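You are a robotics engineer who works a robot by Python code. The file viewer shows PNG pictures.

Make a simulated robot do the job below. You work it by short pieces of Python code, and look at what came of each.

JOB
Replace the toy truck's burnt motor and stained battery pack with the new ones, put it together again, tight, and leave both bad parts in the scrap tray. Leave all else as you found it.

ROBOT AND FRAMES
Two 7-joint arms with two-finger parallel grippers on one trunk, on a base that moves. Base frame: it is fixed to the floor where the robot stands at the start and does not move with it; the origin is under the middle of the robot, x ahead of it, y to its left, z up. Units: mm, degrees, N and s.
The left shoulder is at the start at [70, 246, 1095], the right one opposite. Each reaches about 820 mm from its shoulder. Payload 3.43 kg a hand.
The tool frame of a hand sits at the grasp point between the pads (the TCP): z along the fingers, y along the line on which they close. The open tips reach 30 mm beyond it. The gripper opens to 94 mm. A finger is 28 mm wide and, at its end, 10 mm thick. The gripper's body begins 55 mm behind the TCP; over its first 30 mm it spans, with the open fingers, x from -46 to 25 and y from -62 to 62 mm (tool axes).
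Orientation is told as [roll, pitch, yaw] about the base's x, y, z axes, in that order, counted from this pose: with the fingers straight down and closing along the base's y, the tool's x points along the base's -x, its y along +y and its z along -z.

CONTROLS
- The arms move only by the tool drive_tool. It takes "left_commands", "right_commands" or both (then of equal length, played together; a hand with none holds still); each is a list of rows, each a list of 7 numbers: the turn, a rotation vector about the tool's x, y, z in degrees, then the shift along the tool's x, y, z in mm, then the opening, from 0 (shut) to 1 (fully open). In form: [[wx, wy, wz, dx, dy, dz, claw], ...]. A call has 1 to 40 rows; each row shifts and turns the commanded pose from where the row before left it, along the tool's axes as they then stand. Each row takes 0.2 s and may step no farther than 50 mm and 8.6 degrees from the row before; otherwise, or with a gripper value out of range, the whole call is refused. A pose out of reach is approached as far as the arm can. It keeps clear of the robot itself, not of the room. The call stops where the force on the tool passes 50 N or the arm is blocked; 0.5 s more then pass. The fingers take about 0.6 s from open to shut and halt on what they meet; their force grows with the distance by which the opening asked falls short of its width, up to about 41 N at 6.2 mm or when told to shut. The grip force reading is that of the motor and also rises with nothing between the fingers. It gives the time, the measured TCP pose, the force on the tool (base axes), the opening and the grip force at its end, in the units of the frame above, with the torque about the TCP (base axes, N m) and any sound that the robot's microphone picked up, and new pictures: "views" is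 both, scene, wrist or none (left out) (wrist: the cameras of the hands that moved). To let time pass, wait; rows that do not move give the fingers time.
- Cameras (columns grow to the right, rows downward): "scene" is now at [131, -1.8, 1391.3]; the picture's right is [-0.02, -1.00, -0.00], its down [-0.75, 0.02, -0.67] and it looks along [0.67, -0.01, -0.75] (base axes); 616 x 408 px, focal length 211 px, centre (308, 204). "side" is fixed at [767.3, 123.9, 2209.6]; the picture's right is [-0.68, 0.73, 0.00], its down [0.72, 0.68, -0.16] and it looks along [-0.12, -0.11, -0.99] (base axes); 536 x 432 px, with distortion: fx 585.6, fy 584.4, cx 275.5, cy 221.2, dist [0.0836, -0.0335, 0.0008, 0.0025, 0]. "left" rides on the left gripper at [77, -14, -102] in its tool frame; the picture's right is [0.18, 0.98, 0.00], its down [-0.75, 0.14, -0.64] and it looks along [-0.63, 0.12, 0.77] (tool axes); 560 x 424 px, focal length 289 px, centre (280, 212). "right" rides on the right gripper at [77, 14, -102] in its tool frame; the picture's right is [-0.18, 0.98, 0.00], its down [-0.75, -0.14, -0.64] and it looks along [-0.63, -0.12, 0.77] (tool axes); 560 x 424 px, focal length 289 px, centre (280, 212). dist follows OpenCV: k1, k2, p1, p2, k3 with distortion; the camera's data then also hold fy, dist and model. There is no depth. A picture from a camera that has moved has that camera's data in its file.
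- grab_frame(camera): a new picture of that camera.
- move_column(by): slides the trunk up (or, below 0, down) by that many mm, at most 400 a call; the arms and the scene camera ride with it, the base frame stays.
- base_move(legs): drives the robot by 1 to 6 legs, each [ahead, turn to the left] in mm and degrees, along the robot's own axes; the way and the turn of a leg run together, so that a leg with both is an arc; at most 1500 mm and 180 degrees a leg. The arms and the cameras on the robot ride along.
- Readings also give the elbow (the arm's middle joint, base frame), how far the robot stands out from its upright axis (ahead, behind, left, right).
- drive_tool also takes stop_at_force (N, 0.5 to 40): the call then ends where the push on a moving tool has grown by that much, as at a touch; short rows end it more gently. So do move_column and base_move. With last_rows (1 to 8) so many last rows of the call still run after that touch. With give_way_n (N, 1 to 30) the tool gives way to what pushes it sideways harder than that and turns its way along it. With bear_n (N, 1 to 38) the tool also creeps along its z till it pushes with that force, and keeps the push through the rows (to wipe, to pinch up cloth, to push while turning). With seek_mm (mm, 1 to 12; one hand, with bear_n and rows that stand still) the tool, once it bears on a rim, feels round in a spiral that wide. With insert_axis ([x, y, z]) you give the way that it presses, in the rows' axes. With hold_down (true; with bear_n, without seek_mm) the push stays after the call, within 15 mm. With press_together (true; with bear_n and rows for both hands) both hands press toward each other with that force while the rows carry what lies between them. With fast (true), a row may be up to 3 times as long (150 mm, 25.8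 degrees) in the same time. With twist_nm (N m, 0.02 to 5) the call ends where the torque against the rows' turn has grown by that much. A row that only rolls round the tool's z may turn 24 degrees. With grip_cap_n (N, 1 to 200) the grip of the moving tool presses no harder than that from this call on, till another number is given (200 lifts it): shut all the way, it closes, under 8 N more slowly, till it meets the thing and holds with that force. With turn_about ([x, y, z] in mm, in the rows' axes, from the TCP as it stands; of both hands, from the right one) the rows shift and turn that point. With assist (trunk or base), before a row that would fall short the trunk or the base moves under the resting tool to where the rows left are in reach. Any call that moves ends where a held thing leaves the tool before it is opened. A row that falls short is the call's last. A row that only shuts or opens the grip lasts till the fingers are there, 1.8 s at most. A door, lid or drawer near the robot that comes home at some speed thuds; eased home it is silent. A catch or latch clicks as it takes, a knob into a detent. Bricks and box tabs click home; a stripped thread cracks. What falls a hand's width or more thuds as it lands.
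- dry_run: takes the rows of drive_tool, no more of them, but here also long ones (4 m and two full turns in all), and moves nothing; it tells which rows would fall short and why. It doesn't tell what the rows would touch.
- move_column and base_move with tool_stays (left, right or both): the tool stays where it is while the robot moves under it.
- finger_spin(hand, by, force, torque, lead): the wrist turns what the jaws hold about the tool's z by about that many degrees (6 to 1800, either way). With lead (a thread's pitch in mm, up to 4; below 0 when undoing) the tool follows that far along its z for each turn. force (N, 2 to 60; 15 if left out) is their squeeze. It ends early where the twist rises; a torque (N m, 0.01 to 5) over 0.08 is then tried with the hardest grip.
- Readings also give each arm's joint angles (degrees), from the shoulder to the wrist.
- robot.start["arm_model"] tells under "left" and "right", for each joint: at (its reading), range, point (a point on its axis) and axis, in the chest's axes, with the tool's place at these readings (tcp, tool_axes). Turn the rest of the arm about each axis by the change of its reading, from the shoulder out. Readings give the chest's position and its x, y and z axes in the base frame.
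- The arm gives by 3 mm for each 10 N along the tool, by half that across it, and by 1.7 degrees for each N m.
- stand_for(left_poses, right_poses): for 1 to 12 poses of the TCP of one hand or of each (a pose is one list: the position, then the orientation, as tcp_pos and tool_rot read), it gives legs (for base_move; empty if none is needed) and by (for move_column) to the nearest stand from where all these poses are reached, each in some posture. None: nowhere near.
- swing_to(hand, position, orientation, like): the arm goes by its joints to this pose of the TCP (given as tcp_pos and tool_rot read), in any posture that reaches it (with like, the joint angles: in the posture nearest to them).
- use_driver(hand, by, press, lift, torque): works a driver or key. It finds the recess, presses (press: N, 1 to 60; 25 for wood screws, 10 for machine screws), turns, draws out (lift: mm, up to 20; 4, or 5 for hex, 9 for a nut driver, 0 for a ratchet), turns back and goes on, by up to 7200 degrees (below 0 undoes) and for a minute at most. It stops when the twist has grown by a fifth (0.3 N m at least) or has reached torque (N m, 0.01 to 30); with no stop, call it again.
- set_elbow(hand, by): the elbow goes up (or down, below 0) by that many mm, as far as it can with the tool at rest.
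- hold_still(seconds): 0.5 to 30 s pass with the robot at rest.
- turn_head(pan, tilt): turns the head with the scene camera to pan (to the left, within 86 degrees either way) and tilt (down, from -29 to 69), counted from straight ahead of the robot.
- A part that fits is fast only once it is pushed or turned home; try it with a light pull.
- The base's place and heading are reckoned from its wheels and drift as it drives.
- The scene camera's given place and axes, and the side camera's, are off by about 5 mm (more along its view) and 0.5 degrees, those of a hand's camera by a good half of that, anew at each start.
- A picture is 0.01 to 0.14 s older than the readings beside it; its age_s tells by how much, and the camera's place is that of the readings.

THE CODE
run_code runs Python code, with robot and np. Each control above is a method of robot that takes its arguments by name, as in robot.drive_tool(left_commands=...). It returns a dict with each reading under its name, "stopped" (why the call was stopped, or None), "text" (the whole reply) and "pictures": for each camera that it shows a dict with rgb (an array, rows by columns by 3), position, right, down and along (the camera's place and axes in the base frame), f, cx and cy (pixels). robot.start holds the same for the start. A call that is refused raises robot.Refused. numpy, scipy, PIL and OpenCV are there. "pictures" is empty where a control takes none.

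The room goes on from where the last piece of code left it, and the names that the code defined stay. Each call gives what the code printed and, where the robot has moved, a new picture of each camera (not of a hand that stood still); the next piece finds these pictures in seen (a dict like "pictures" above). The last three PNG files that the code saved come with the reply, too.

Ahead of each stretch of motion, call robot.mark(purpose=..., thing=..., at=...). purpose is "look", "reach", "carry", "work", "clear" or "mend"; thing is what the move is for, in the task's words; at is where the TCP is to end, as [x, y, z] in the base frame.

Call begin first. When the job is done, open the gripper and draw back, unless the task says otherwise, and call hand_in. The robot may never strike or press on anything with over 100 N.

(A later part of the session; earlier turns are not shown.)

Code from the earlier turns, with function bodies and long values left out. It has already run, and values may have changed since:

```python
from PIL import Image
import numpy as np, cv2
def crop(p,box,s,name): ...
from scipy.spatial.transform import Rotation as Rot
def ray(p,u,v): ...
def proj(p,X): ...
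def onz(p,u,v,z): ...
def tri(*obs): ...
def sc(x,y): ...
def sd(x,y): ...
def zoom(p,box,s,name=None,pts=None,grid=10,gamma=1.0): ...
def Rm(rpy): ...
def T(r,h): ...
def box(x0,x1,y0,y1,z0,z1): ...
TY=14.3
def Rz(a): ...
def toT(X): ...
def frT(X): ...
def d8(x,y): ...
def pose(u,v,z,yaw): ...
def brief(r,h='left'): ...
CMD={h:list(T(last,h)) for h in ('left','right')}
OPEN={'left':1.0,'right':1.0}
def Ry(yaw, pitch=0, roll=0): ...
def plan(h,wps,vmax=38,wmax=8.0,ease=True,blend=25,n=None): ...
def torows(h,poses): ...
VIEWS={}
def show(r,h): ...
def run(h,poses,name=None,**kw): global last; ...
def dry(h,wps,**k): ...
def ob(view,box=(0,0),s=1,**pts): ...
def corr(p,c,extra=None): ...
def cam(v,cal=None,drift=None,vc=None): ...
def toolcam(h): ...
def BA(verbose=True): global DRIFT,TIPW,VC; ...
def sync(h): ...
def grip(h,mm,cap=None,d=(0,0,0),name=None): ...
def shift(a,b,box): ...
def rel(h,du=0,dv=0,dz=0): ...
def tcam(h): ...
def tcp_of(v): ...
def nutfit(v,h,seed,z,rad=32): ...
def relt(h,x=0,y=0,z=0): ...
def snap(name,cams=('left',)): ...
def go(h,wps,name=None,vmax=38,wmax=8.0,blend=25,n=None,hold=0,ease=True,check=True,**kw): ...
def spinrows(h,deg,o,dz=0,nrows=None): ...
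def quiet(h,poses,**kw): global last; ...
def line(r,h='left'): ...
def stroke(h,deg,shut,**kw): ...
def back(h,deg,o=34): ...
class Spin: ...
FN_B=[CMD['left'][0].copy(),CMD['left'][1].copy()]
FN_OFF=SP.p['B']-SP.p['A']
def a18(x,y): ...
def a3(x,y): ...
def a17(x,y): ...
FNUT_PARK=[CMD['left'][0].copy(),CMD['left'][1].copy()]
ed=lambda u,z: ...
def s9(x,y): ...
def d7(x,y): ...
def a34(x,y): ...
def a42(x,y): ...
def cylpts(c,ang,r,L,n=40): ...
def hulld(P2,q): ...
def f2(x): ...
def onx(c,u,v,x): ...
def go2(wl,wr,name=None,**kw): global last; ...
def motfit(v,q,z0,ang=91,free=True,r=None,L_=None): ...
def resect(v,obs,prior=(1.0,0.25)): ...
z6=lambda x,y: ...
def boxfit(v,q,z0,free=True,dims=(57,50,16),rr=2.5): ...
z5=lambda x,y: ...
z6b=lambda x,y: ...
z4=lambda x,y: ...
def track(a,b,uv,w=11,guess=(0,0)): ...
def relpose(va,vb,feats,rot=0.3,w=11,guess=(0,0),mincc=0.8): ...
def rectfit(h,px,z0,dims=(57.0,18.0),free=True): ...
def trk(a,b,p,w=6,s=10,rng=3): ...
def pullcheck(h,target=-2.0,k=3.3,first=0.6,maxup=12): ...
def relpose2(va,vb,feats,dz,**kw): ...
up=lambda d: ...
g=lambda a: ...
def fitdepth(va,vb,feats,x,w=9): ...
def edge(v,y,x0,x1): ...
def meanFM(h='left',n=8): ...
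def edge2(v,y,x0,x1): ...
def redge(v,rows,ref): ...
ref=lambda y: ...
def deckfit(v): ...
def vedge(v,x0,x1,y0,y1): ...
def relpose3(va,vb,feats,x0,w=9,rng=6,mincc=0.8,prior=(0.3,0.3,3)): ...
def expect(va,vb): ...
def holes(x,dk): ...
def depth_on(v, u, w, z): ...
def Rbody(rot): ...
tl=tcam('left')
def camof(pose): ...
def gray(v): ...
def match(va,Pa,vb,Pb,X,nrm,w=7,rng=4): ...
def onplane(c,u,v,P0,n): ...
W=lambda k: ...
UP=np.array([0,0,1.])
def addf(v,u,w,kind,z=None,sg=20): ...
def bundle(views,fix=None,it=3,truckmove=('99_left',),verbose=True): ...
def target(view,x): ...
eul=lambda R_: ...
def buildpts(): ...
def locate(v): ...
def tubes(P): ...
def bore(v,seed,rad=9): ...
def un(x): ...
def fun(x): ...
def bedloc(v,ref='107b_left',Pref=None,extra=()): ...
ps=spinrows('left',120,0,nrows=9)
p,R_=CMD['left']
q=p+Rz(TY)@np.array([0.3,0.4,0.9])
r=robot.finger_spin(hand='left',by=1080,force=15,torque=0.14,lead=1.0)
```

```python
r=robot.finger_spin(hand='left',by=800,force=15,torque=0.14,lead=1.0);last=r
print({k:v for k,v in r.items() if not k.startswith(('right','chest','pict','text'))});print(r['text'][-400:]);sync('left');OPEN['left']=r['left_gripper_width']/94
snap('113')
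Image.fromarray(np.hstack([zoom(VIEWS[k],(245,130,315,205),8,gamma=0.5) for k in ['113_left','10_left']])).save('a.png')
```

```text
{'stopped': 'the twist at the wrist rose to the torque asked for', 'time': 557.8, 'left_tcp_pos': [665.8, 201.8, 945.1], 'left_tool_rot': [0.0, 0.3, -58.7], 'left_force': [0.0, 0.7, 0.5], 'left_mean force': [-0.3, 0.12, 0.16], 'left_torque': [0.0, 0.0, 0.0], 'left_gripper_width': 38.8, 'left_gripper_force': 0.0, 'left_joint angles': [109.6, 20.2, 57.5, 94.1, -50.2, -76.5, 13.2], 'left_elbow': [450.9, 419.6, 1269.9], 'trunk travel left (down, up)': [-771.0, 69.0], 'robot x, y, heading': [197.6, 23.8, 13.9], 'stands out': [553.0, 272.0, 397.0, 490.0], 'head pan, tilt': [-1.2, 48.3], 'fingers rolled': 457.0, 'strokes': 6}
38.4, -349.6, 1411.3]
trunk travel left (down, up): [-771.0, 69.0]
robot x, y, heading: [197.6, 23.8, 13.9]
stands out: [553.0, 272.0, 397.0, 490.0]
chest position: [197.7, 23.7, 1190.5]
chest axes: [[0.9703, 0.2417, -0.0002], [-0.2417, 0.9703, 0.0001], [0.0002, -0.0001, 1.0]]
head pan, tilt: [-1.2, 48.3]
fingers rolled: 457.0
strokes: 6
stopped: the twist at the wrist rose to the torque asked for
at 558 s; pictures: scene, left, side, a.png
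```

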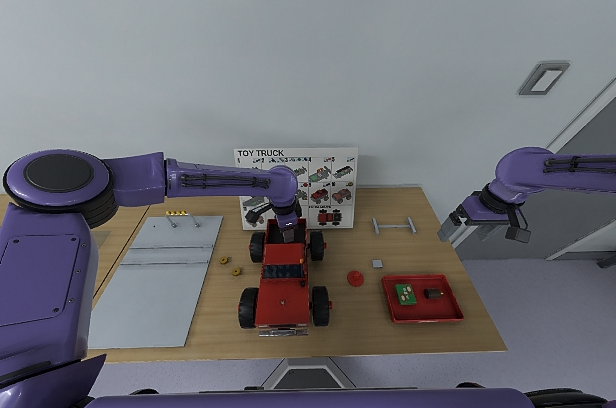

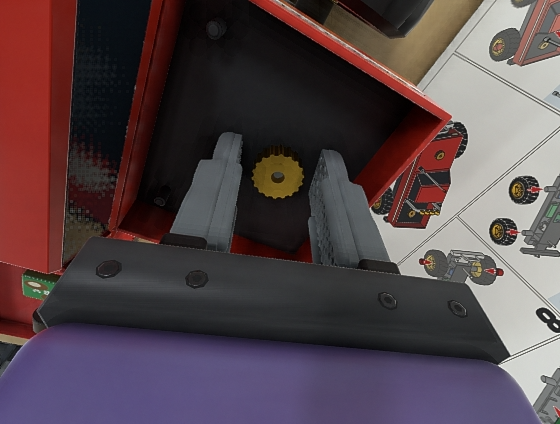

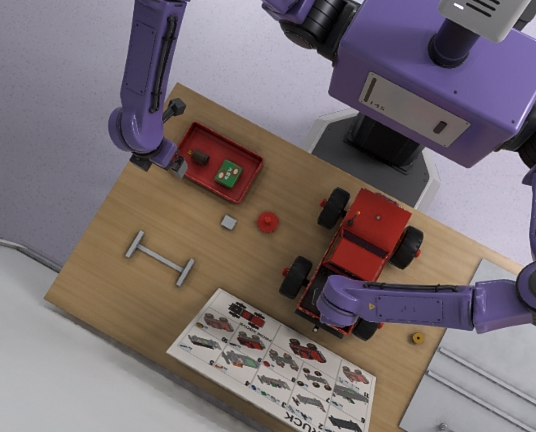

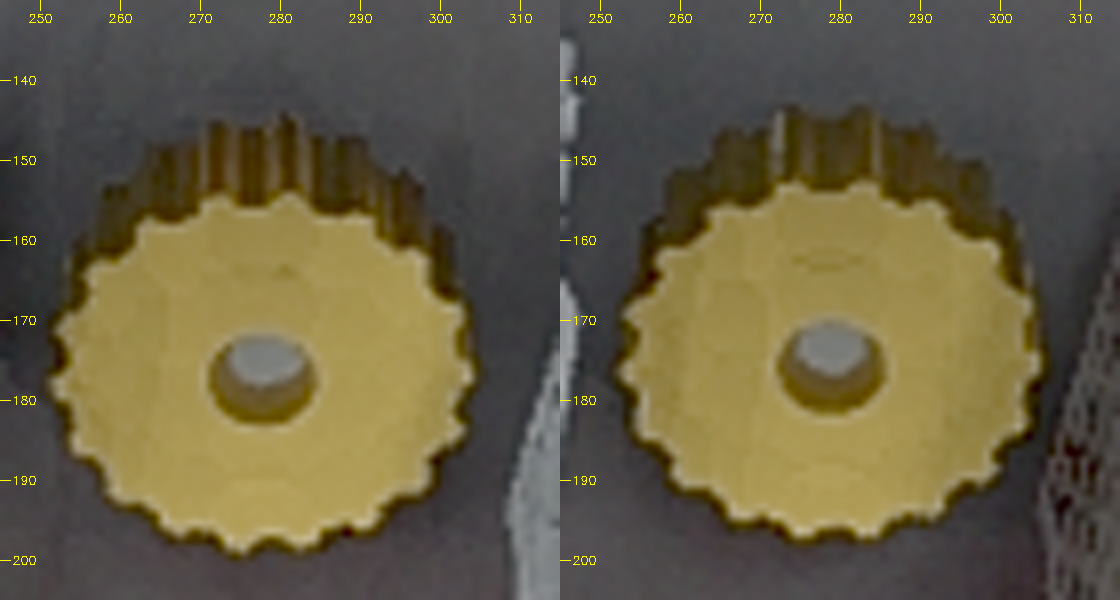

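```python
def recess(v,seed):
    s=10;a=cv2.resize(VIEWS[v]['rgb'],None,fx=s,fy=s,interpolation=cv2.INTER_CUBIC).astype(float)
    x=int(seed[0]*s);y=int(seed[1]*s);col=a[y-9*s:y+9*s,x-12:x+12].mean(1)
    Rr,B=col[:,0],col[:,2];dB=np.gradient(B);dR=np.gradient(Rr)
    i0=np.argmax(dB[:80]);i1=60+np.argmin(dB[60:130]);i2=110+np.argmax(dR[110:])
    return np.round(np.array([i0,i1,i2])/s+seed[1]-9,1),round((i2-i1)/s,1)
for v,sd in[('10_left',(279,176)),('11_left',(278,178.5)),('112_left',(278.5,175.7)),('113_left',(278,177.3)),('18_left',(277,175.5)),('19_left',(279,176))]:
    print(v,recess(v,sd))
Image.fromarray(np.hstack([zoom(VIEWS[k],(266,164,290,190),13,gamma=0.6,grid=5) for k in ['10_left','11_left','112_left','113_left','18_left']])).save('a.png')
```

```text
10_left (array([168.8, 176.7, 181.7]), np.float64(5.0))
11_left (array([174.2, 178.5, 184.6]), np.float64(6.1))
112_left (array([173.8, 175.2, 181.5]), np.float64(6.3))
113_left (array([170.7, 178.1, 183.1]), np.float64(5.0))
18_left (array([171.9, 176.5, 182. ]), np.float64(5.5))
19_left (array([168.7, 176.4, 181.9]), np.float64(5.5))
at 558 s; pictures: a.png
```

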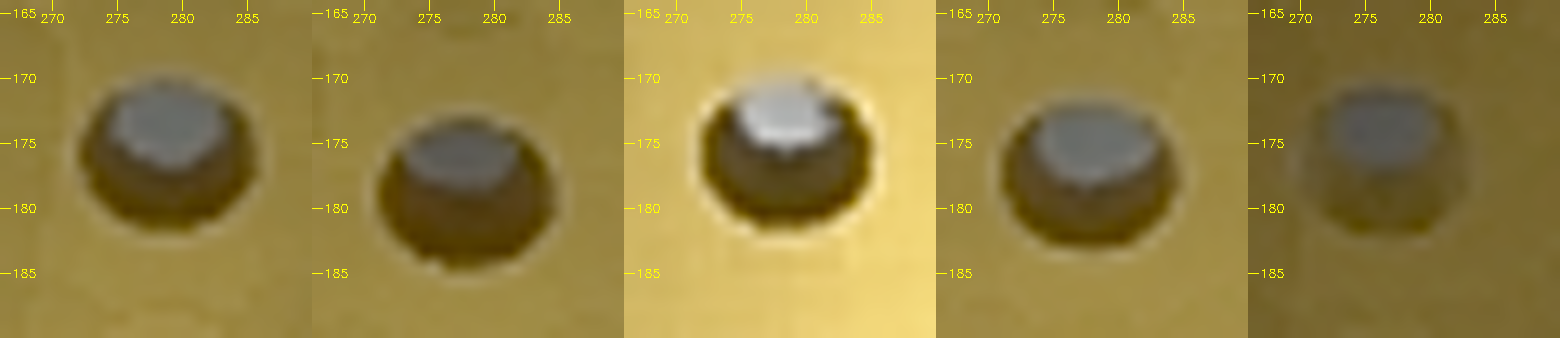

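```python
robot.mark(purpose='reach',thing='front thumb nut',at=[float(x) for x in FNUT_PARK[0]])
r=go('left',[(frT([209.5,9.5,1000]),None,40),(frT([185,125,1008]),Ry(-85),42),(frT([136.3,178.2,940]),Ry(-90),42),(frT([136.3,178.2,856]),Ry(-90),42)],'114',blend=25)
zt=toT(T(r,'left')[0])[2]-809.5
c,d=bore('114_left',(278,153),rad=11);print(c,d,np.round(onz(tl,*c,zt),2),np.round(onz(tl,278.7,153.4,855.4-809.5),2))
```

```text
t=560.6 left T=[136.4 176.5 855.7] rot=[  0.2   0.2 -90. ] cmdT=[136.3 178.2 856. ] F=[ 0.4 -0.2 -0.2] M=[-0.02, 0.0, 0.0] w=42.9 gf=0.1 stop=None
    q [104.8, 53.6, 48.3, 116.9, -76.6, -70.3, -8.4] {"left joints allow a turn about the tool's z of": [160.0, -290.0]}
[278.4 151.1] 11.4 [ 0.1  0.2 46.2] [-1.2  0.6 45.9]
at 561 s; pictures: scene, left, side
```

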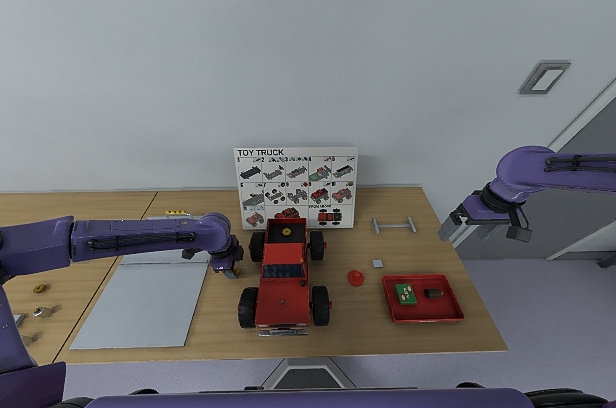

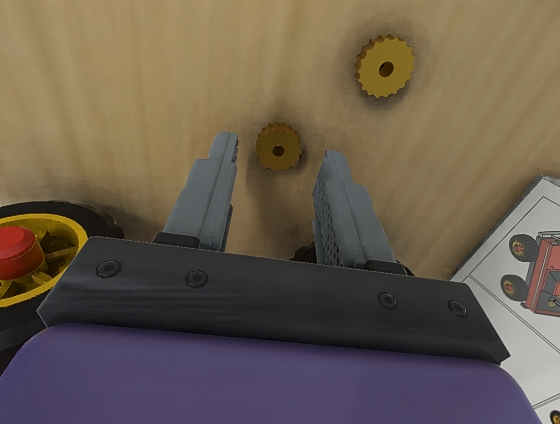

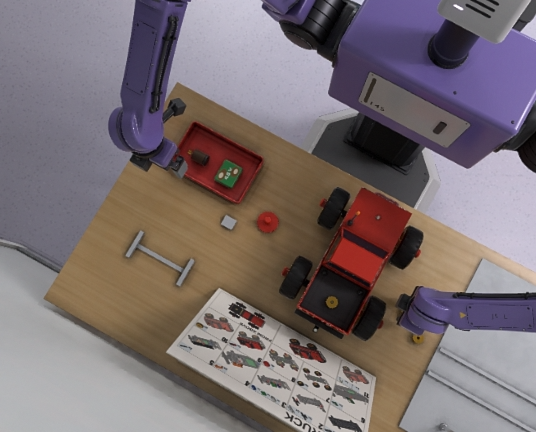

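```python
r=go('left',[(relt('left',0.1,0.1,23.8),None,38)],n=6,ease=False,stop_at_force=4)
r=grip('left',0,20,name='115')
c,d=bore('115_left',(278,175));print(c,d,np.round(onz(tl,*c,22.5),2))
assert 22<r['left_gripper_width']<28
robot.mark(purpose='carry',thing='front thumb nut',at=[float(x) for x in frT([1.5,7.5,972])])
r=go('left',[(frT([135,178,925]),None,None),(frT([75,135,1000]),Ry(-50),None),(frT([10,55,1012]),Ry(-8),None),(frT([1.5,7.5,1009]),Ry(-5),None)],'116',blend=20,vmax=32)
Image.fromarray(zoom(VIEWS['116_left'],(240,100,320,210),9,gamma=0.8)).save('a.png')
```

```text
t=562.4 left T=[136.3 179.2 832.7] rot=[  0.    0.3 -90. ] cmdT=[136.4 178.3 832.2] F=[ 0.7 -0.3  0.2] M=[0.04, -0.02, 0.01] w=38.2 gf=0.2 stop=None
    q [101.8, 51.9, 47.3, 114.7, -79.7, -66.9, -8.9] {"left joints allow a turn about the tool's z of": [160.0, -300.0]}
t=563.4 left T=[136.3 179.1 832.4] rot=[  0.    0.3 -90. ] cmdT=[136.4 178.3 832.2] F=[-0.7 -0.2 -0.7] M=[0.01, -0.01, 0.03] w=24.0 gf=19.2 stop=None
    q [101.8, 51.8, 47.3, 114.7, -79.7, -66.8, -8.9] {'left_mean force': [-0.15, -0.22, 0.43], 'right_mean force': [0.15, -0.06, -0.13], "left joints allow a turn about the tool's z of": [160.0, -300.0]}
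[278.1 176.6] 11.9 [-1.6  0.5 22.5]
t=567.5 left T=[   1.     7.4 1006.9] rot=[-0.2 -0.2 -4.7] cmdT=[   1.5    7.5 1009. ] F=[-0.   0.3 -0.3] M=[0.01, 0.01, -0.04] w=24.0 gf=18.5 stop=None
    q [135.6, 23.3, 56.9, 136.8, -48.0, -64.0, 106.1] {"left joints allow a turn about the tool's z of": [330.0, -120.0]}
at 568 s; pictures: scene, left, side, a.png
```

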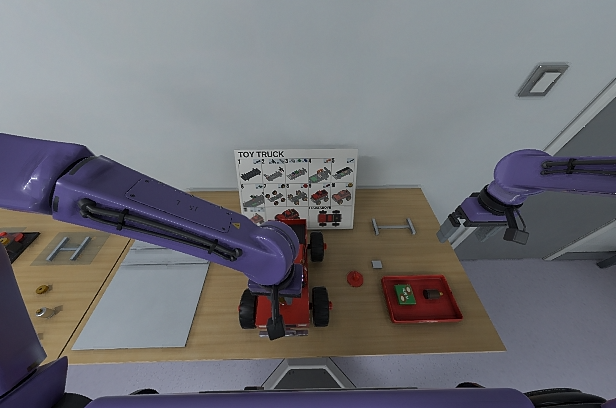

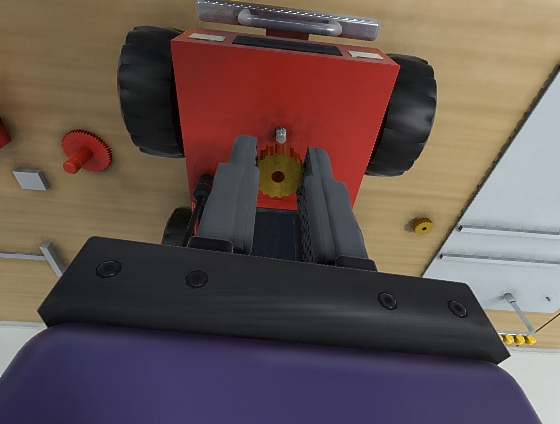

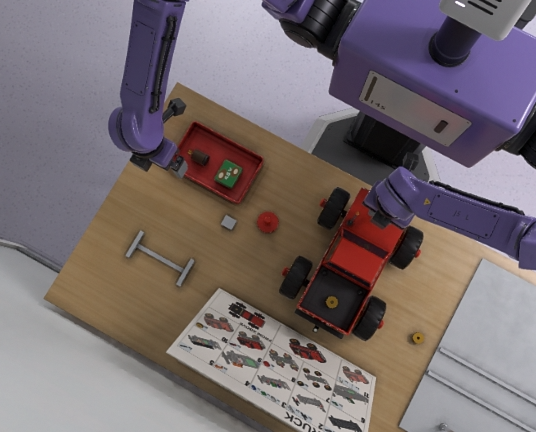

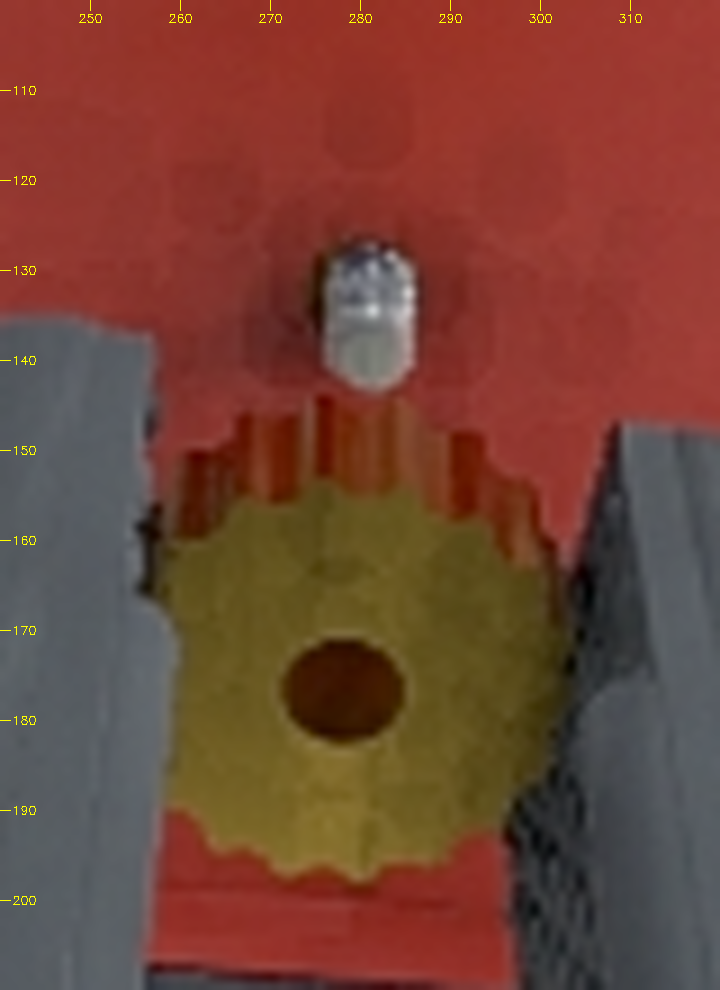

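```python
S0=onz(tl,281.0,139.2,61);N0=onz(tl,278.1,176.6,22);print(np.round(S0,2),np.round(N0,2))
d=S0-N0
CMD['left'][1]=Ry(-4.7)
r=go('left',[(relt('left',d[0],d[1],6),None,None),(relt('left',d[0],d[1],22),None,None)],'117',n=6,blend=3,stop_at_force=3)
z0=985.5
FH_body=[(162,50,z0-936),(411,75,z0-936),(192,42,z0-925),(372,61,z0-925),(222,44,z0-925),(345,58,z0-925),(195,198,z0-950)]
FH_ch=[(186,15,z0-868),(385,33,z0-868),(236,24,z0-885),(340,36,z0-885),(108,40,z0-860),(440,76,z0-860),(140,166,z0-860),(405,190,z0-860),(255,36,z0-860),(312,42,z0-860)]
for vb in ['21_left','20_left','117_left']:
    e=expect('22_left',vb);print(vb,np.round(e,2))
    for F_ in(FH_body,FH_ch):
        x=relpose3('22_left',vb,F_,e,w=7,rng=6,mincc=0.8,prior=(.12,.12,.3));print('   axis point ->',np.round(Rot.from_rotvec(x[3:],degrees=True).apply([0,0,39])+x[:3],2))
Image.fromarray(cv2.resize(np.hstack([VIEWS[k]['rgb'][:260] for k in ['22_left','117_left']]),None,fx=1.65,fy=1.65,interpolation=cv2.INTER_CUBIC)).save('a.png')
Image.fromarray(np.hstack([zoom(VIEWS[k],(250,125,310,195),9,gamma=0.8) for k in ['22_left','117_left']])).save('b.png')
```

```text
[ 0.4  1.7 61. ] [-1.3  0.4 22. ]
t=569.1 left T=[  0.1   9.9 986.7] rot=[-0.1 -0.2 -4.8] cmdT=[ -0.1   9.  987. ] F=[-0.   0.2  0.2] M=[-0.0, -0.02, -0.02] w=24.0 gf=19.4 stop=None
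    q [133.9, 21.3, 54.2, 137.2, -53.1, -60.3, 107.2] {"left joints allow a turn about the tool's z of": [330.0, -130.0]}
21_left [  1.    0.7 -10.9   0.    0.    0. ]
[(162, 50, [0.8, 2.2], 0.99), (411, 75, [-2.0, 1.8], 0.96), (192, 42, [-5.4, 1.4], 0.96), (372, 61, [-1.0, 1.4], 0.95), (222, 44, [-0.6, 2.0], 0.96), (345, 58, [-1.4, 2.0], 0.96), (195, 198, [-0.6, 0.4], 0.84)]
 shift [0.03, 0.36, -10.44, -0.02, 0.03, 0.03] res [-1.  -0.3  0.1 -0.   5.   0.4 -0.6  0.4  0.  -0.2  0.  -0.2  0.2  0.2]
   axis point -> [ 0.1  0.4 28.6]
[(186, 15, [-0.6, 2.2], 0.91), (385, 33, [-1.2, 1.8], 0.98), (236, 24, [-0.8, 2.0], 0.97), (340, 36, [-0.8, 2.0], 0.97), (108, 40, [-0.4, 1.4], 0.99), (440, 76, [-0.8, 2.0], 0.99), (140, 166, [-2.0, 1.6], 0.99), (405, 190, [-0.4, 1.8], 0.99), (255, 36, [-5.6, 1.8], 0.98), (312, 42, [-1.0, 2.2], 0.97)]
 shift [0.37, 0.21, -11.73, -0.05, -0.21, 0.06] res [-0.2 -0.3  0.3  0.3 -0.1 -0.  -0.2  0.1 -0.4  0.3 -0.1 -0.   1.1 -0.1 -0.2 -0.1  4.8  0.1  0.2 -0.3]
   axis point -> [ 0.2  0.2 27.3]
20_left [ -0.    1.  -15.7  -0.2   0.    0. ]
[(162, 50, [3.6, 0.0], 0.99), (411, 75, [-2.0, -1.2], 0.96), (192, 42, [1.0, -0.2], 0.95), (372, 61, [-0.4, -1.4], 0.98), (222, 44, [-1.2, -0.4], 0.95), (345, 58, [-1.6, -0.8], 0.98), (195, 198, [0.4, -0.4], 0.64)]
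 shift [-0.23, 1.04, -13.56, -0.21, 0.03, -0.18] res [-1.9 -0.2 -0.  -0.2  0.1  0.1 -1.   0.4  1.8  0.1  0.5 -0.1]
   axis point -> [-0.2  1.2 25.4]
[(186, 15, [-1.8, 1.0], 0.94), (385, 33, [-1.6, 0.2], 0.96), (236, 24, [-2.0, 0.8], 0.93), (340, 36, [-1.4, 0.4], 0.95), (108, 40, [-0.6, 0.0], 0.99), (440, 76, [-2.0, -1.2], 0.96), (140, 166, [-2.2, 1.4], 1.0), (405, 190, [0.8, 0.4], 1.0), (255, 36, [-3.0, 1.2], 0.91), (312, 42, [-2.0, 1.0], 0.89)]
 shift [-0.07, 0.16, -16.15, -0.16, -0.21, -0.17] res [-0.1  0.1 -0.1  0.1  0.  -0.  -0.5 -0.  -1.   1.3  0.7  1.3  1.2 -0.2 -1.4 -0.   1.3 -0.4  0.3 -0.4]
   axis point -> [-0.2  0.3 22.9]
117_left [-2.7 -1.7  1.2 -0.1  0.1 -0.5]
[(162, 50, [2.8, 0.8], 0.96), (411, 75, [1.8, 1.4], 0.95), (192, 42, [5.4, 1.4], 0.95), (372, 61, [-5.0, 0.6], 0.94), (222, 44, [3.0, 1.2], 0.92), (345, 58, [2.4, 1.6], 0.97), (195, 198, [2.4, 0.8], 0.8)]
 shift [-3.08, -0.34, 1.82, -0.11, 0.08, -0.4] res [ 0.7  0.3 -0.1 -0.1 -2.2 -0.3  6.9  0.7 -0.  -0.  -0.3 -0.3]
   axis point -> [-3.  -0.3 40.8]
[(186, 15, [3.0, 0.6], 0.95), (385, 33, [1.8, 1.2], 0.96), (236, 24, [3.0, 0.6], 0.91), (340, 36, [2.2, 1.0], 0.95), (108, 40, [2.8, -1.6], 0.99), (440, 76, [0.4, 0.0], 0.99), (140, 166, [1.6, -0.4], 0.99), (405, 190, [1.0, 0.0], 0.99), (255, 36, [2.0, 1.6], 0.97), (312, 42, [1.6, 1.8], 0.97)]
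 shift [-2.93, -0.09, 2.29, -0.04, 0.08, -0.32] res [-0.1 -0.1 -0.3 -0.1 -0.1  0.1 -0.1 -0.   0.1  1.7  0.3  0.9  0.1  0.  -0.6  0.1  0.3 -1.   0.3 -1. ]
   axis point -> [-2.9 -0.1 41.3]
at 569 s; pictures: scene, left, side, a.png, b.png
```

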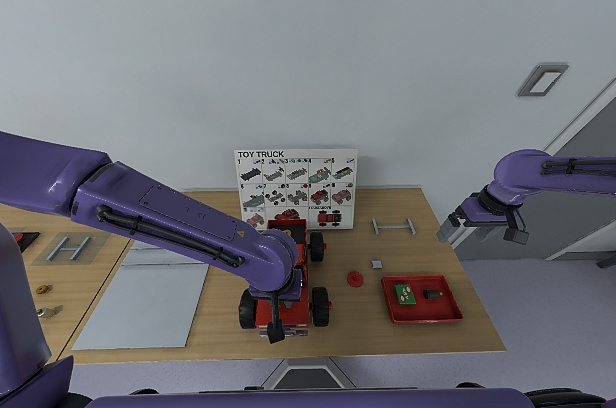

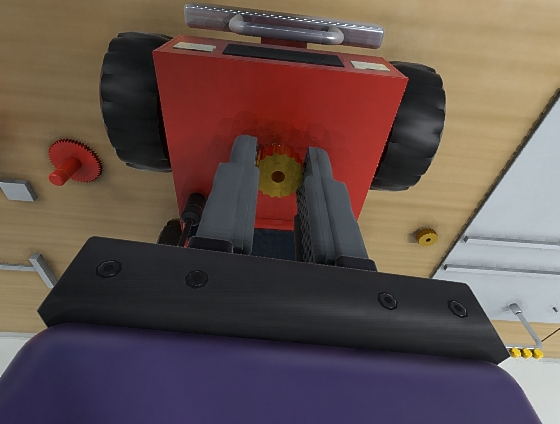

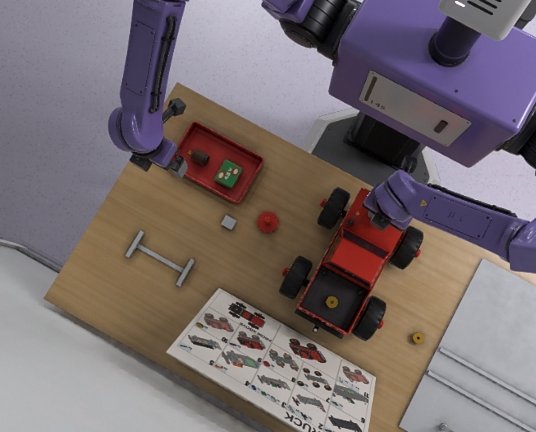

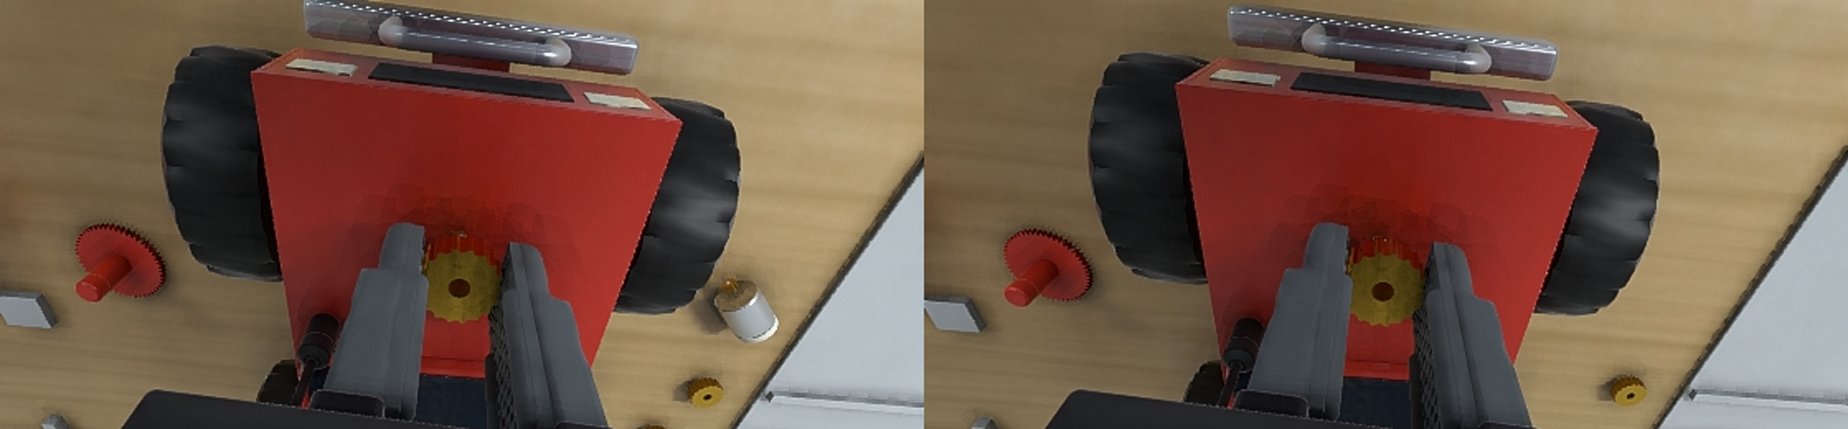

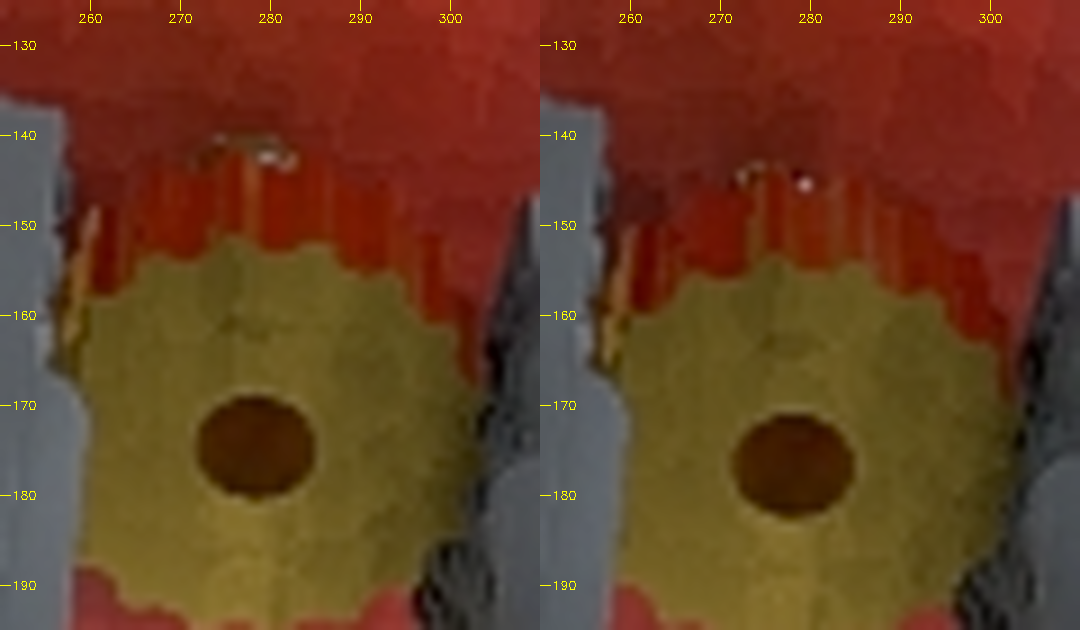

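```python
r=go('left',[(relt('left',-1.7,-0.3,2),None,None),(relt('left',-1.7,-0.3,18),None,None)],'118',n=11,blend=0.5,ease=False,stop_at_force=3)
e=expect('22_left','118_left')
x=relpose3('22_left','118_left',FH_ch,e,w=7,rng=6,mincc=0.8,prior=(.12,.12,.3));print('   axis point ->',np.round(Rot.from_rotvec(x[3:],degrees=True).apply([0,0,39])+x[:3],2))
print(bore('118_left',(278,176)))
```

```text
t=571.6 left T=[  1.4   9.3 974.6] rot=[-0.1 -0.1 -4.8] cmdT=[  1.4   9.3 974.6] F=[0.6 0.7 1.5] M=[0.0, 0.02, -0.01] w=24.0 gf=19.1 stop=stopped in row 10 (left hand): the force on the tool changed by as much as was asked; the commanded pose now lies on the row's line, as far along as the tool got
    q [132.6, 19.7, 52.7, 136.7, -56.0, -58.2, 107.8] {"left joints allow a turn about the tool's z of": [330.0, -140.0], 'stopped in row 10 (left hand)': "the force on the tool changed by as much as was asked; the commanded pose now lies on the row's line, as far along as the tool got"}
[(186, 15, [2.8, 0.6], 0.91), (385, 33, [3.4, 1.4], 0.97), (236, 24, [3.0, 0.8], 0.91), (340, 36, [4.0, 1.8], 0.95), (108, 40, [1.4, -2.0], 0.99), (440, 76, [2.0, 0.6], 0.98), (140, 166, [-2.4, 0.6], 0.99), (405, 190, [2.8, 2.0], 1.0), (255, 36, [2.4, 2.0], 0.96), (312, 42, [2.6, 2.4], 0.97)]
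 shift [-1.28, 0.41, -12.43, -0.06, -0.07, -0.16] res [-0.3 -0.2 -0.1  0.5  0.   0.1 -0.5 -0.2 -0.   2.   0.7  1.6  2.9  0.1 -1.5 -0.1  0.2 -1.1  0.2 -1.1]
   axis point -> [-1.3  0.5 26.6]
(array([278.1, 176.8]), np.float64(12.4))
at 572 s; pictures: scene, left, side
```

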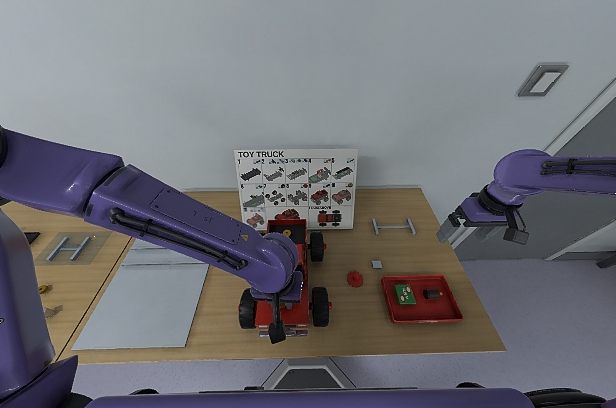

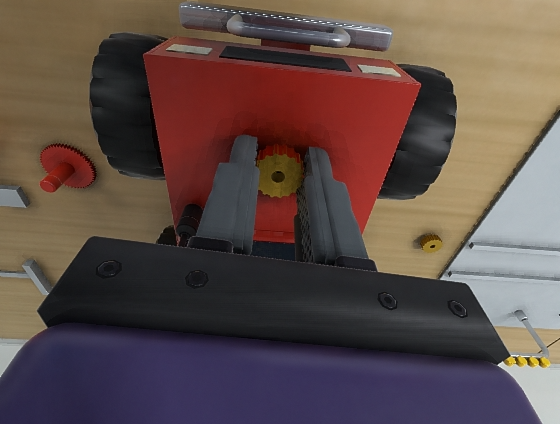

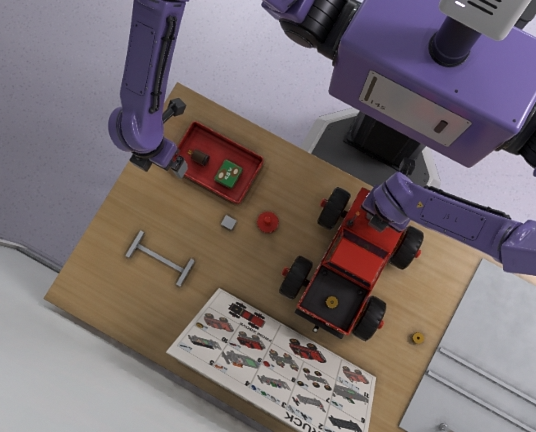

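```python
for k,v in list(globals().items()):
    if isinstance(v,Spin): print(k,toT(v.p['A']),toT(v.p['B']),eul(v.R['A']),eul(v.R['B']))
print(toT(FN_B[0]),toT(FN_B[0]-FN_OFF),toT(FN_B[0]+FN_OFF))
for v,s in[('18_left',(277,176)),('19_left',(279,176)),('20_left',(279,176)),('21_left',(279,175))]:
    print(v,bore(v,s))
```

```text
SP [  1.2   5.3 972. ] [  2.8   7.1 972. ] [  0.   0. -96.] [ 0.  0. -4.]
[  3.    7.2 972.6] [  1.4   5.4 972.6] [  4.6   8.9 972.6]
18_left (array([276.7, 178.5]), np.float64(8.1))
19_left (array([278.7, 176.2]), np.float64(12.1))
20_left (array([278.4, 176.3]), np.float64(12.1))
21_left (array([278.4, 174.7]), np.float64(12.4))
at 572 s; pictures: none, as the robot has not moved
```

```python
robot.mark(purpose='work',thing='front thumb nut',at=[float(x) for x in frT([1.4,8.5,968])])
pB=CMD['left'][0].copy();CMD['left'][1]=Ry(-4.7);pA=pB-Rz(TY)@np.array([1.6,1.8,0])
n=7;ps=[(pB+(pA-pB)*(i+1)/n,Ry(-4.7-91.3*(i+1)/n),0) for i in range(n)]+[(pA,Ry(-96),0)]*2
r=run('left',ps,'119',bear_n=3,twist_nm=0.15)
z=T(r,'left')[0][2]
if not r['stopped']: pA[2]=z;pB[2]=z;CMD['left']=[pA.copy(),Ry(-96)]
print(bore('119_left',(278,176)),np.array(r['left_mean force'])@Rz(TY))
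Image.fromarray(np.hstack([zoom(VIEWS[k],(245,130,315,205),8,gamma=0.6) for k in ['119_left','18_left']])).save('a.png')
```

```text
t=573.7 left T=[  0.3   8.4 971.8] rot=[  0.1   0.1 -96.2] cmdT=[  0.3   8.4 971.8] F=[2.2 2.5 0.7] M=[0.04, -0.02, 0.03] w=24.0 gf=19.1 stop=None
    q [120.9, 26.4, 60.5, 136.6, -60.2, -71.6, 24.3] {'left_mean force': [0.65, 3.13, 3.16], 'right_mean force': [0.13, -0.02, -0.26], "left joints allow a turn about the tool's z of": [240.0, -230.0]}
(array([278. , 176.8]), np.float64(11.1)) [1.4 2.9 3.2]
at 574 s; pictures: scene, left, side, a.png
```

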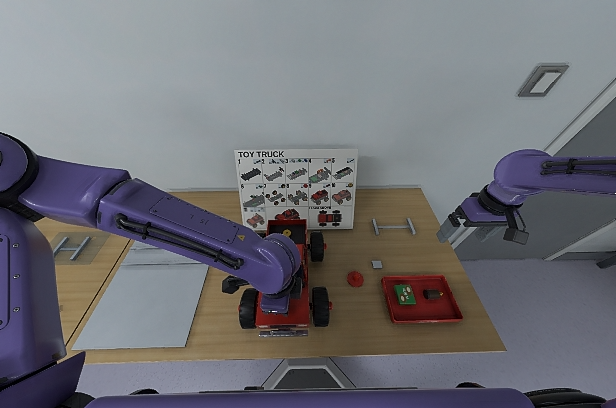

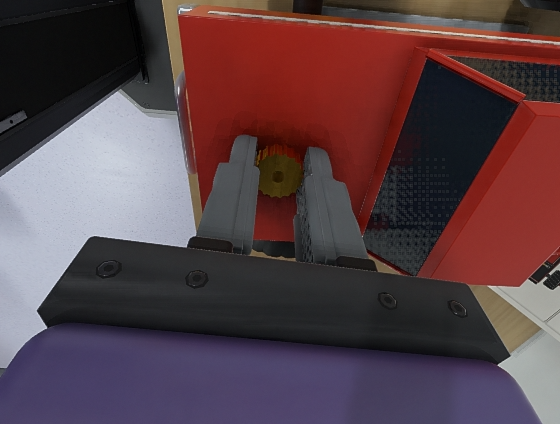

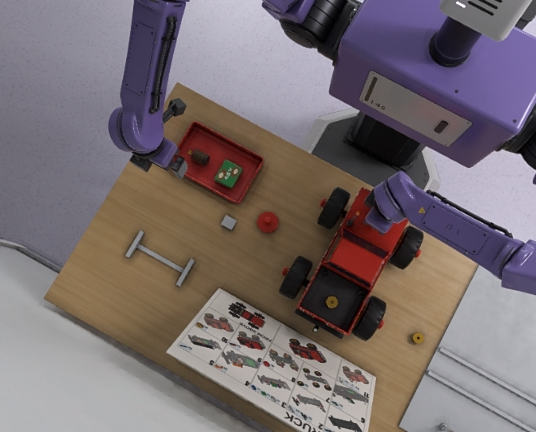

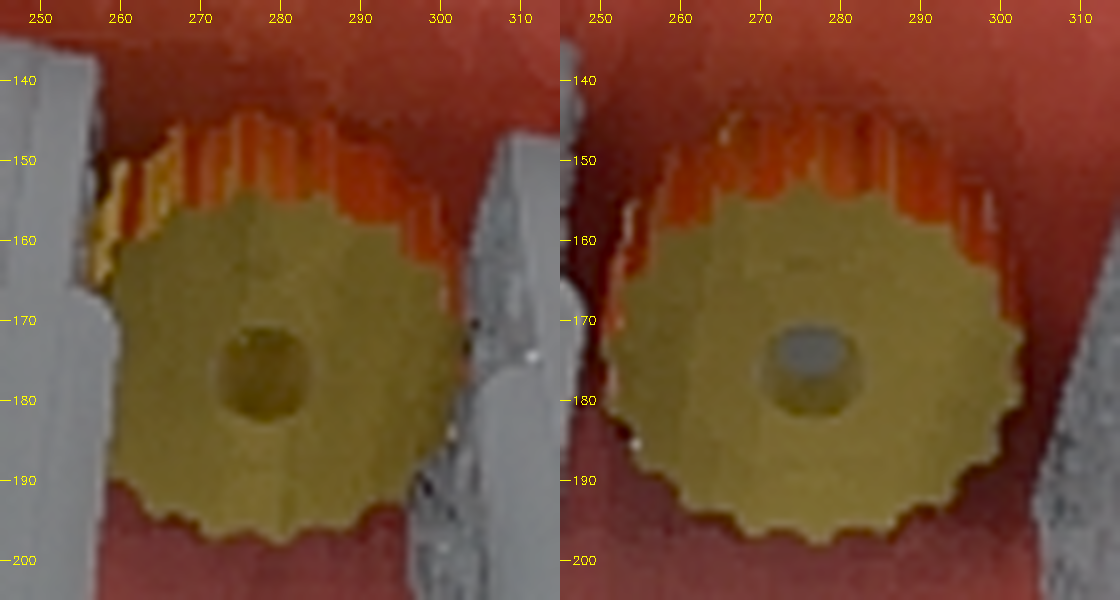

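```python
SP=Spin('left',pA+Rz(TY)@np.array([0.25,0.5,0])+UP*1.0,Ry(-96),pB+UP*1.0,Ry(-4.7))
def stroke(i,n=4,tw=0.08,o=22.5):
    r=SP.to('B',34)
    if r['stopped']: print('back',line(r));return r
    r=SP.to('A',o,dz=-0.25,n=n,twist_nm=tw);print(i,line(r));return r
for i in range(2,8):
    r=stroke(i)
    if r['stopped'] or r.get('heard'): break
snap('120')
print(bore('120_left',(278,176)))
Image.fromarray(np.hstack([zoom(VIEWS[k],(245,130,315,205),8,gamma=0.6) for k in ['120_left','18_left']])).save('a.png')
```

```text
2 t=578.1 T=[  0.8   8.  974.2] yaw=-96.2 F=[2.2 1.6 0. ] Mz=0.0 w=24.4 gf=10.8  
3 t=581.9 T=[ -0.2   7.5 973. ] yaw=-96.1 F=[-0.5  0.3  0.1] Mz=0.06 w=24.0 gf=10.6  
4 t=585.7 T=[  0.1   8.2 973.2] yaw=-96.4 F=[1.2 3.5 3.7] Mz=0.0 w=24.2 gf=10.4  
5 t=589.9 T=[  0.2   6.5 971.3] yaw=-96.1 F=[-1.5 -0.6 -0.1] Mz=0.0 w=24.0 gf=11.2  
6 t=593.7 T=[  1.    6.3 972.3] yaw=-96.2 F=[ 1.  -0.2 -0.5] Mz=0.0 w=24.1 gf=10.2  
7 t=597.5 T=[  0.2   7.  971.2] yaw=-96.2 F=[-1.2  0.7 -0.1] Mz=0.0 w=24.2 gf=9.7  
(array([277.7, 176.2]), np.float64(9.1))
at 598 s; pictures: scene, side, a.png
```

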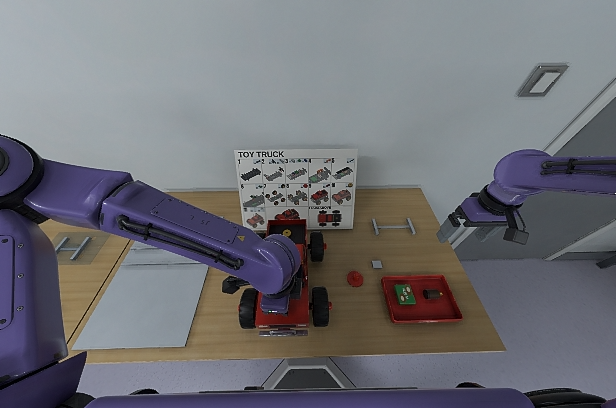

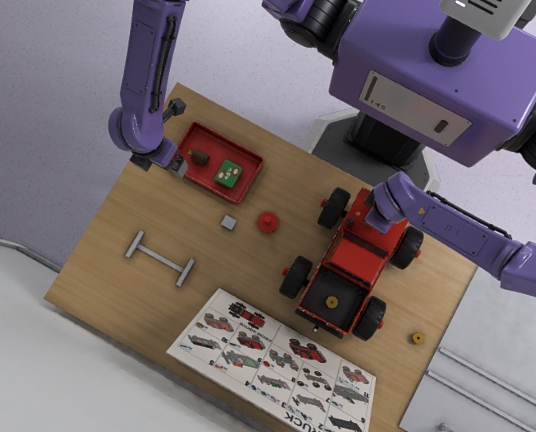

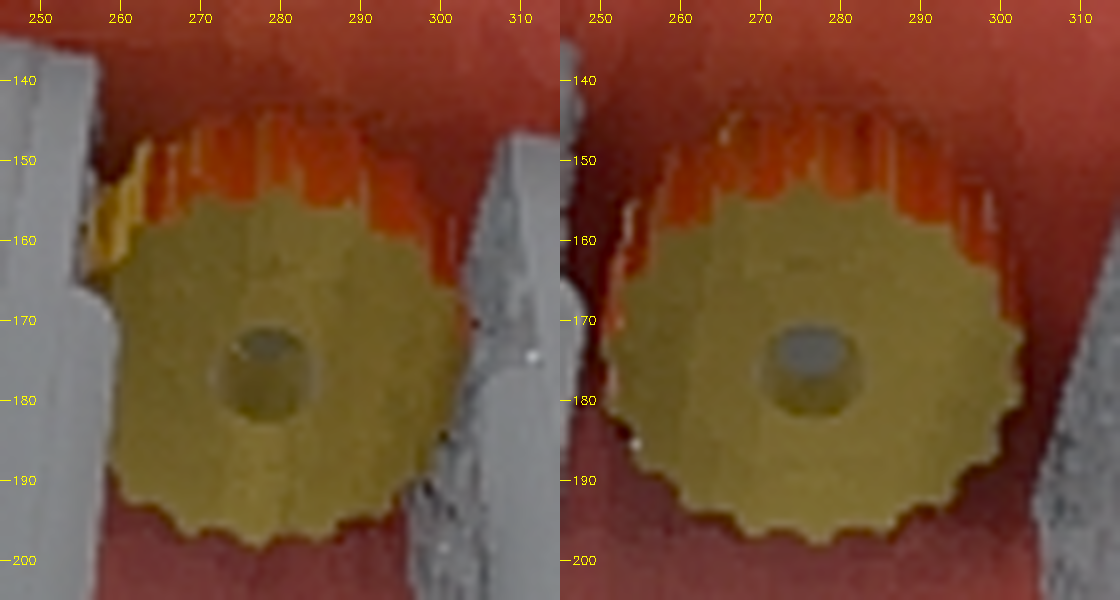

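```python
print(recess('120_left',(278,177)))
for i in range(8,13):
    r=stroke(i)
    if r['stopped'] or r.get('heard'): break
snap('121')
print(recess('121_left',(278,177)))
Image.fromarray(np.hstack([zoom(VIEWS[k],(266,164,290,190),15,gamma=0.6,grid=5) for k in ['120_left','121_left','18_left','19_left']])).save('a.png')
```

```text
(array([169.7, 174.1, 182.6]), np.float64(8.5))
8 t=601.3 T=[  0.4   6.2 971.9] yaw=-96.0 F=[1.4 0.3 0.3] Mz=0.02 w=24.1 gf=9.4  
9 t=605.1 T=[  0.8   8.3 970.4] yaw=-96.2 F=[0.7 1.3 0.2] Mz=0.03 w=23.9 gf=10.5  
10 t=608.9 T=[  1.4   8.2 970.2] yaw=-96.1 F=[1.  0.9 0. ] Mz=-0.01 w=24.0 gf=9.8  
11 t=612.7 T=[  0.5   8.  969.8] yaw=-96.1 F=[ 0.7 -0.8  1.1] Mz=0.06 w=24.2 gf=10.5  
12 t=616.5 T=[ -0.    8.5 969.1] yaw=-96.1 F=[-1.1 -0.8 -0.4] Mz=0.02 w=24.0 gf=10.1  
(array([174.1, 177.8, 184. ]), np.float64(6.2))
at 617 s; pictures: scene, side, a.png
```

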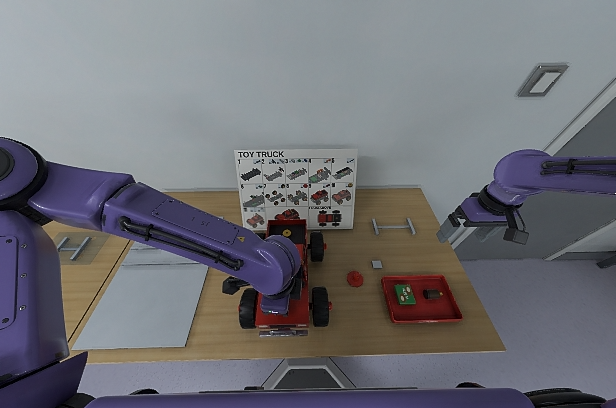

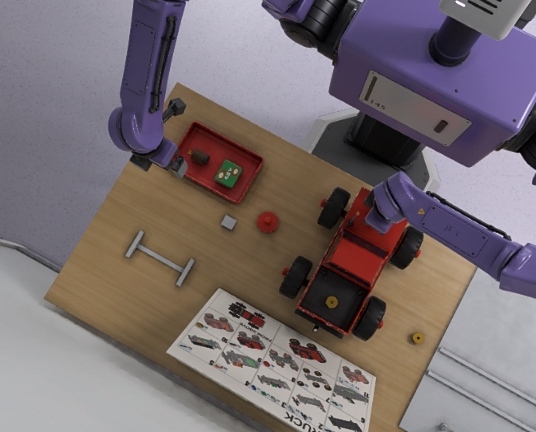

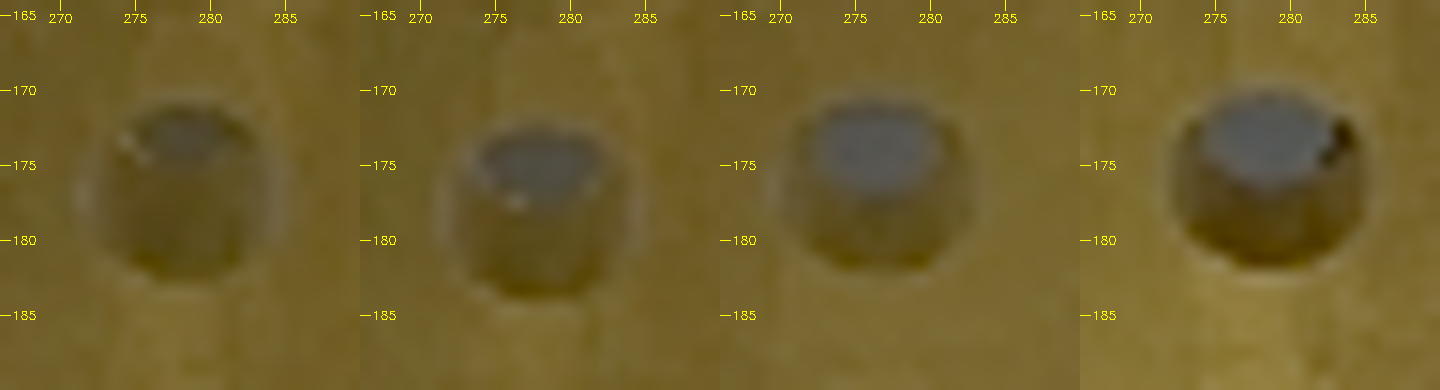

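```python
def stroke2(i,n,tw=0.08,o=22.5,dz=-0.05):
    r=SP.to('B',34)
    if r['stopped']: print('back',line(r));return r
    r=SP.to('A',o,dz=dz,n=n,twist_nm=tw);print(i,line(r));return r
for i,n in zip(range(13,19),(6,10,12,12,12,12)):
    r=stroke2(i,n)
    if r['stopped'] or r.get('heard'): break
F,M,last=meanFM(n=3);print(F,M)
snap('122')
print(recess('122_left',(278,177)))
Image.fromarray(np.hstack([zoom(VIEWS[k],(266,164,290,190),15,gamma=0.6,grid=5) for k in ['121_left','122_left','18_left','19_left']])).save('a.png')
```

```text
13 t=620.7 T=[  0.7   7.3 968.5] yaw=-96.1 F=[-1.5 -0.1  0.3] Mz=0.0 w=23.9 gf=10.1  
14 t=625.7 T=[  0.2   7.5 970.9] yaw=-96.2 F=[ 0.9 -2.3 -0.8] Mz=0.04 w=24.3 gf=10.3  
15 t=631.5 T=[  0.6   7.7 969.8] yaw=-96.2 F=[-1.1 -0.2 -0.6] Mz=0.0 w=24.0 gf=10.3  
16 t=637.3 T=[  0.7   7.2 969.6] yaw=-94.4 F=[-0.8  0.7 -0.5] Mz=-0.08 w=24.3 gf=11.6  stopped in row 13 (left hand): the torque grew by the amount asked; the commanded pose is now the measured one
[-0.3  0.3  0.3] [ 0.  0. -0.]
(array([170. , 175.4, 180.6]), np.float64(5.2))
at 639 s; pictures: scene, side, a.png
```

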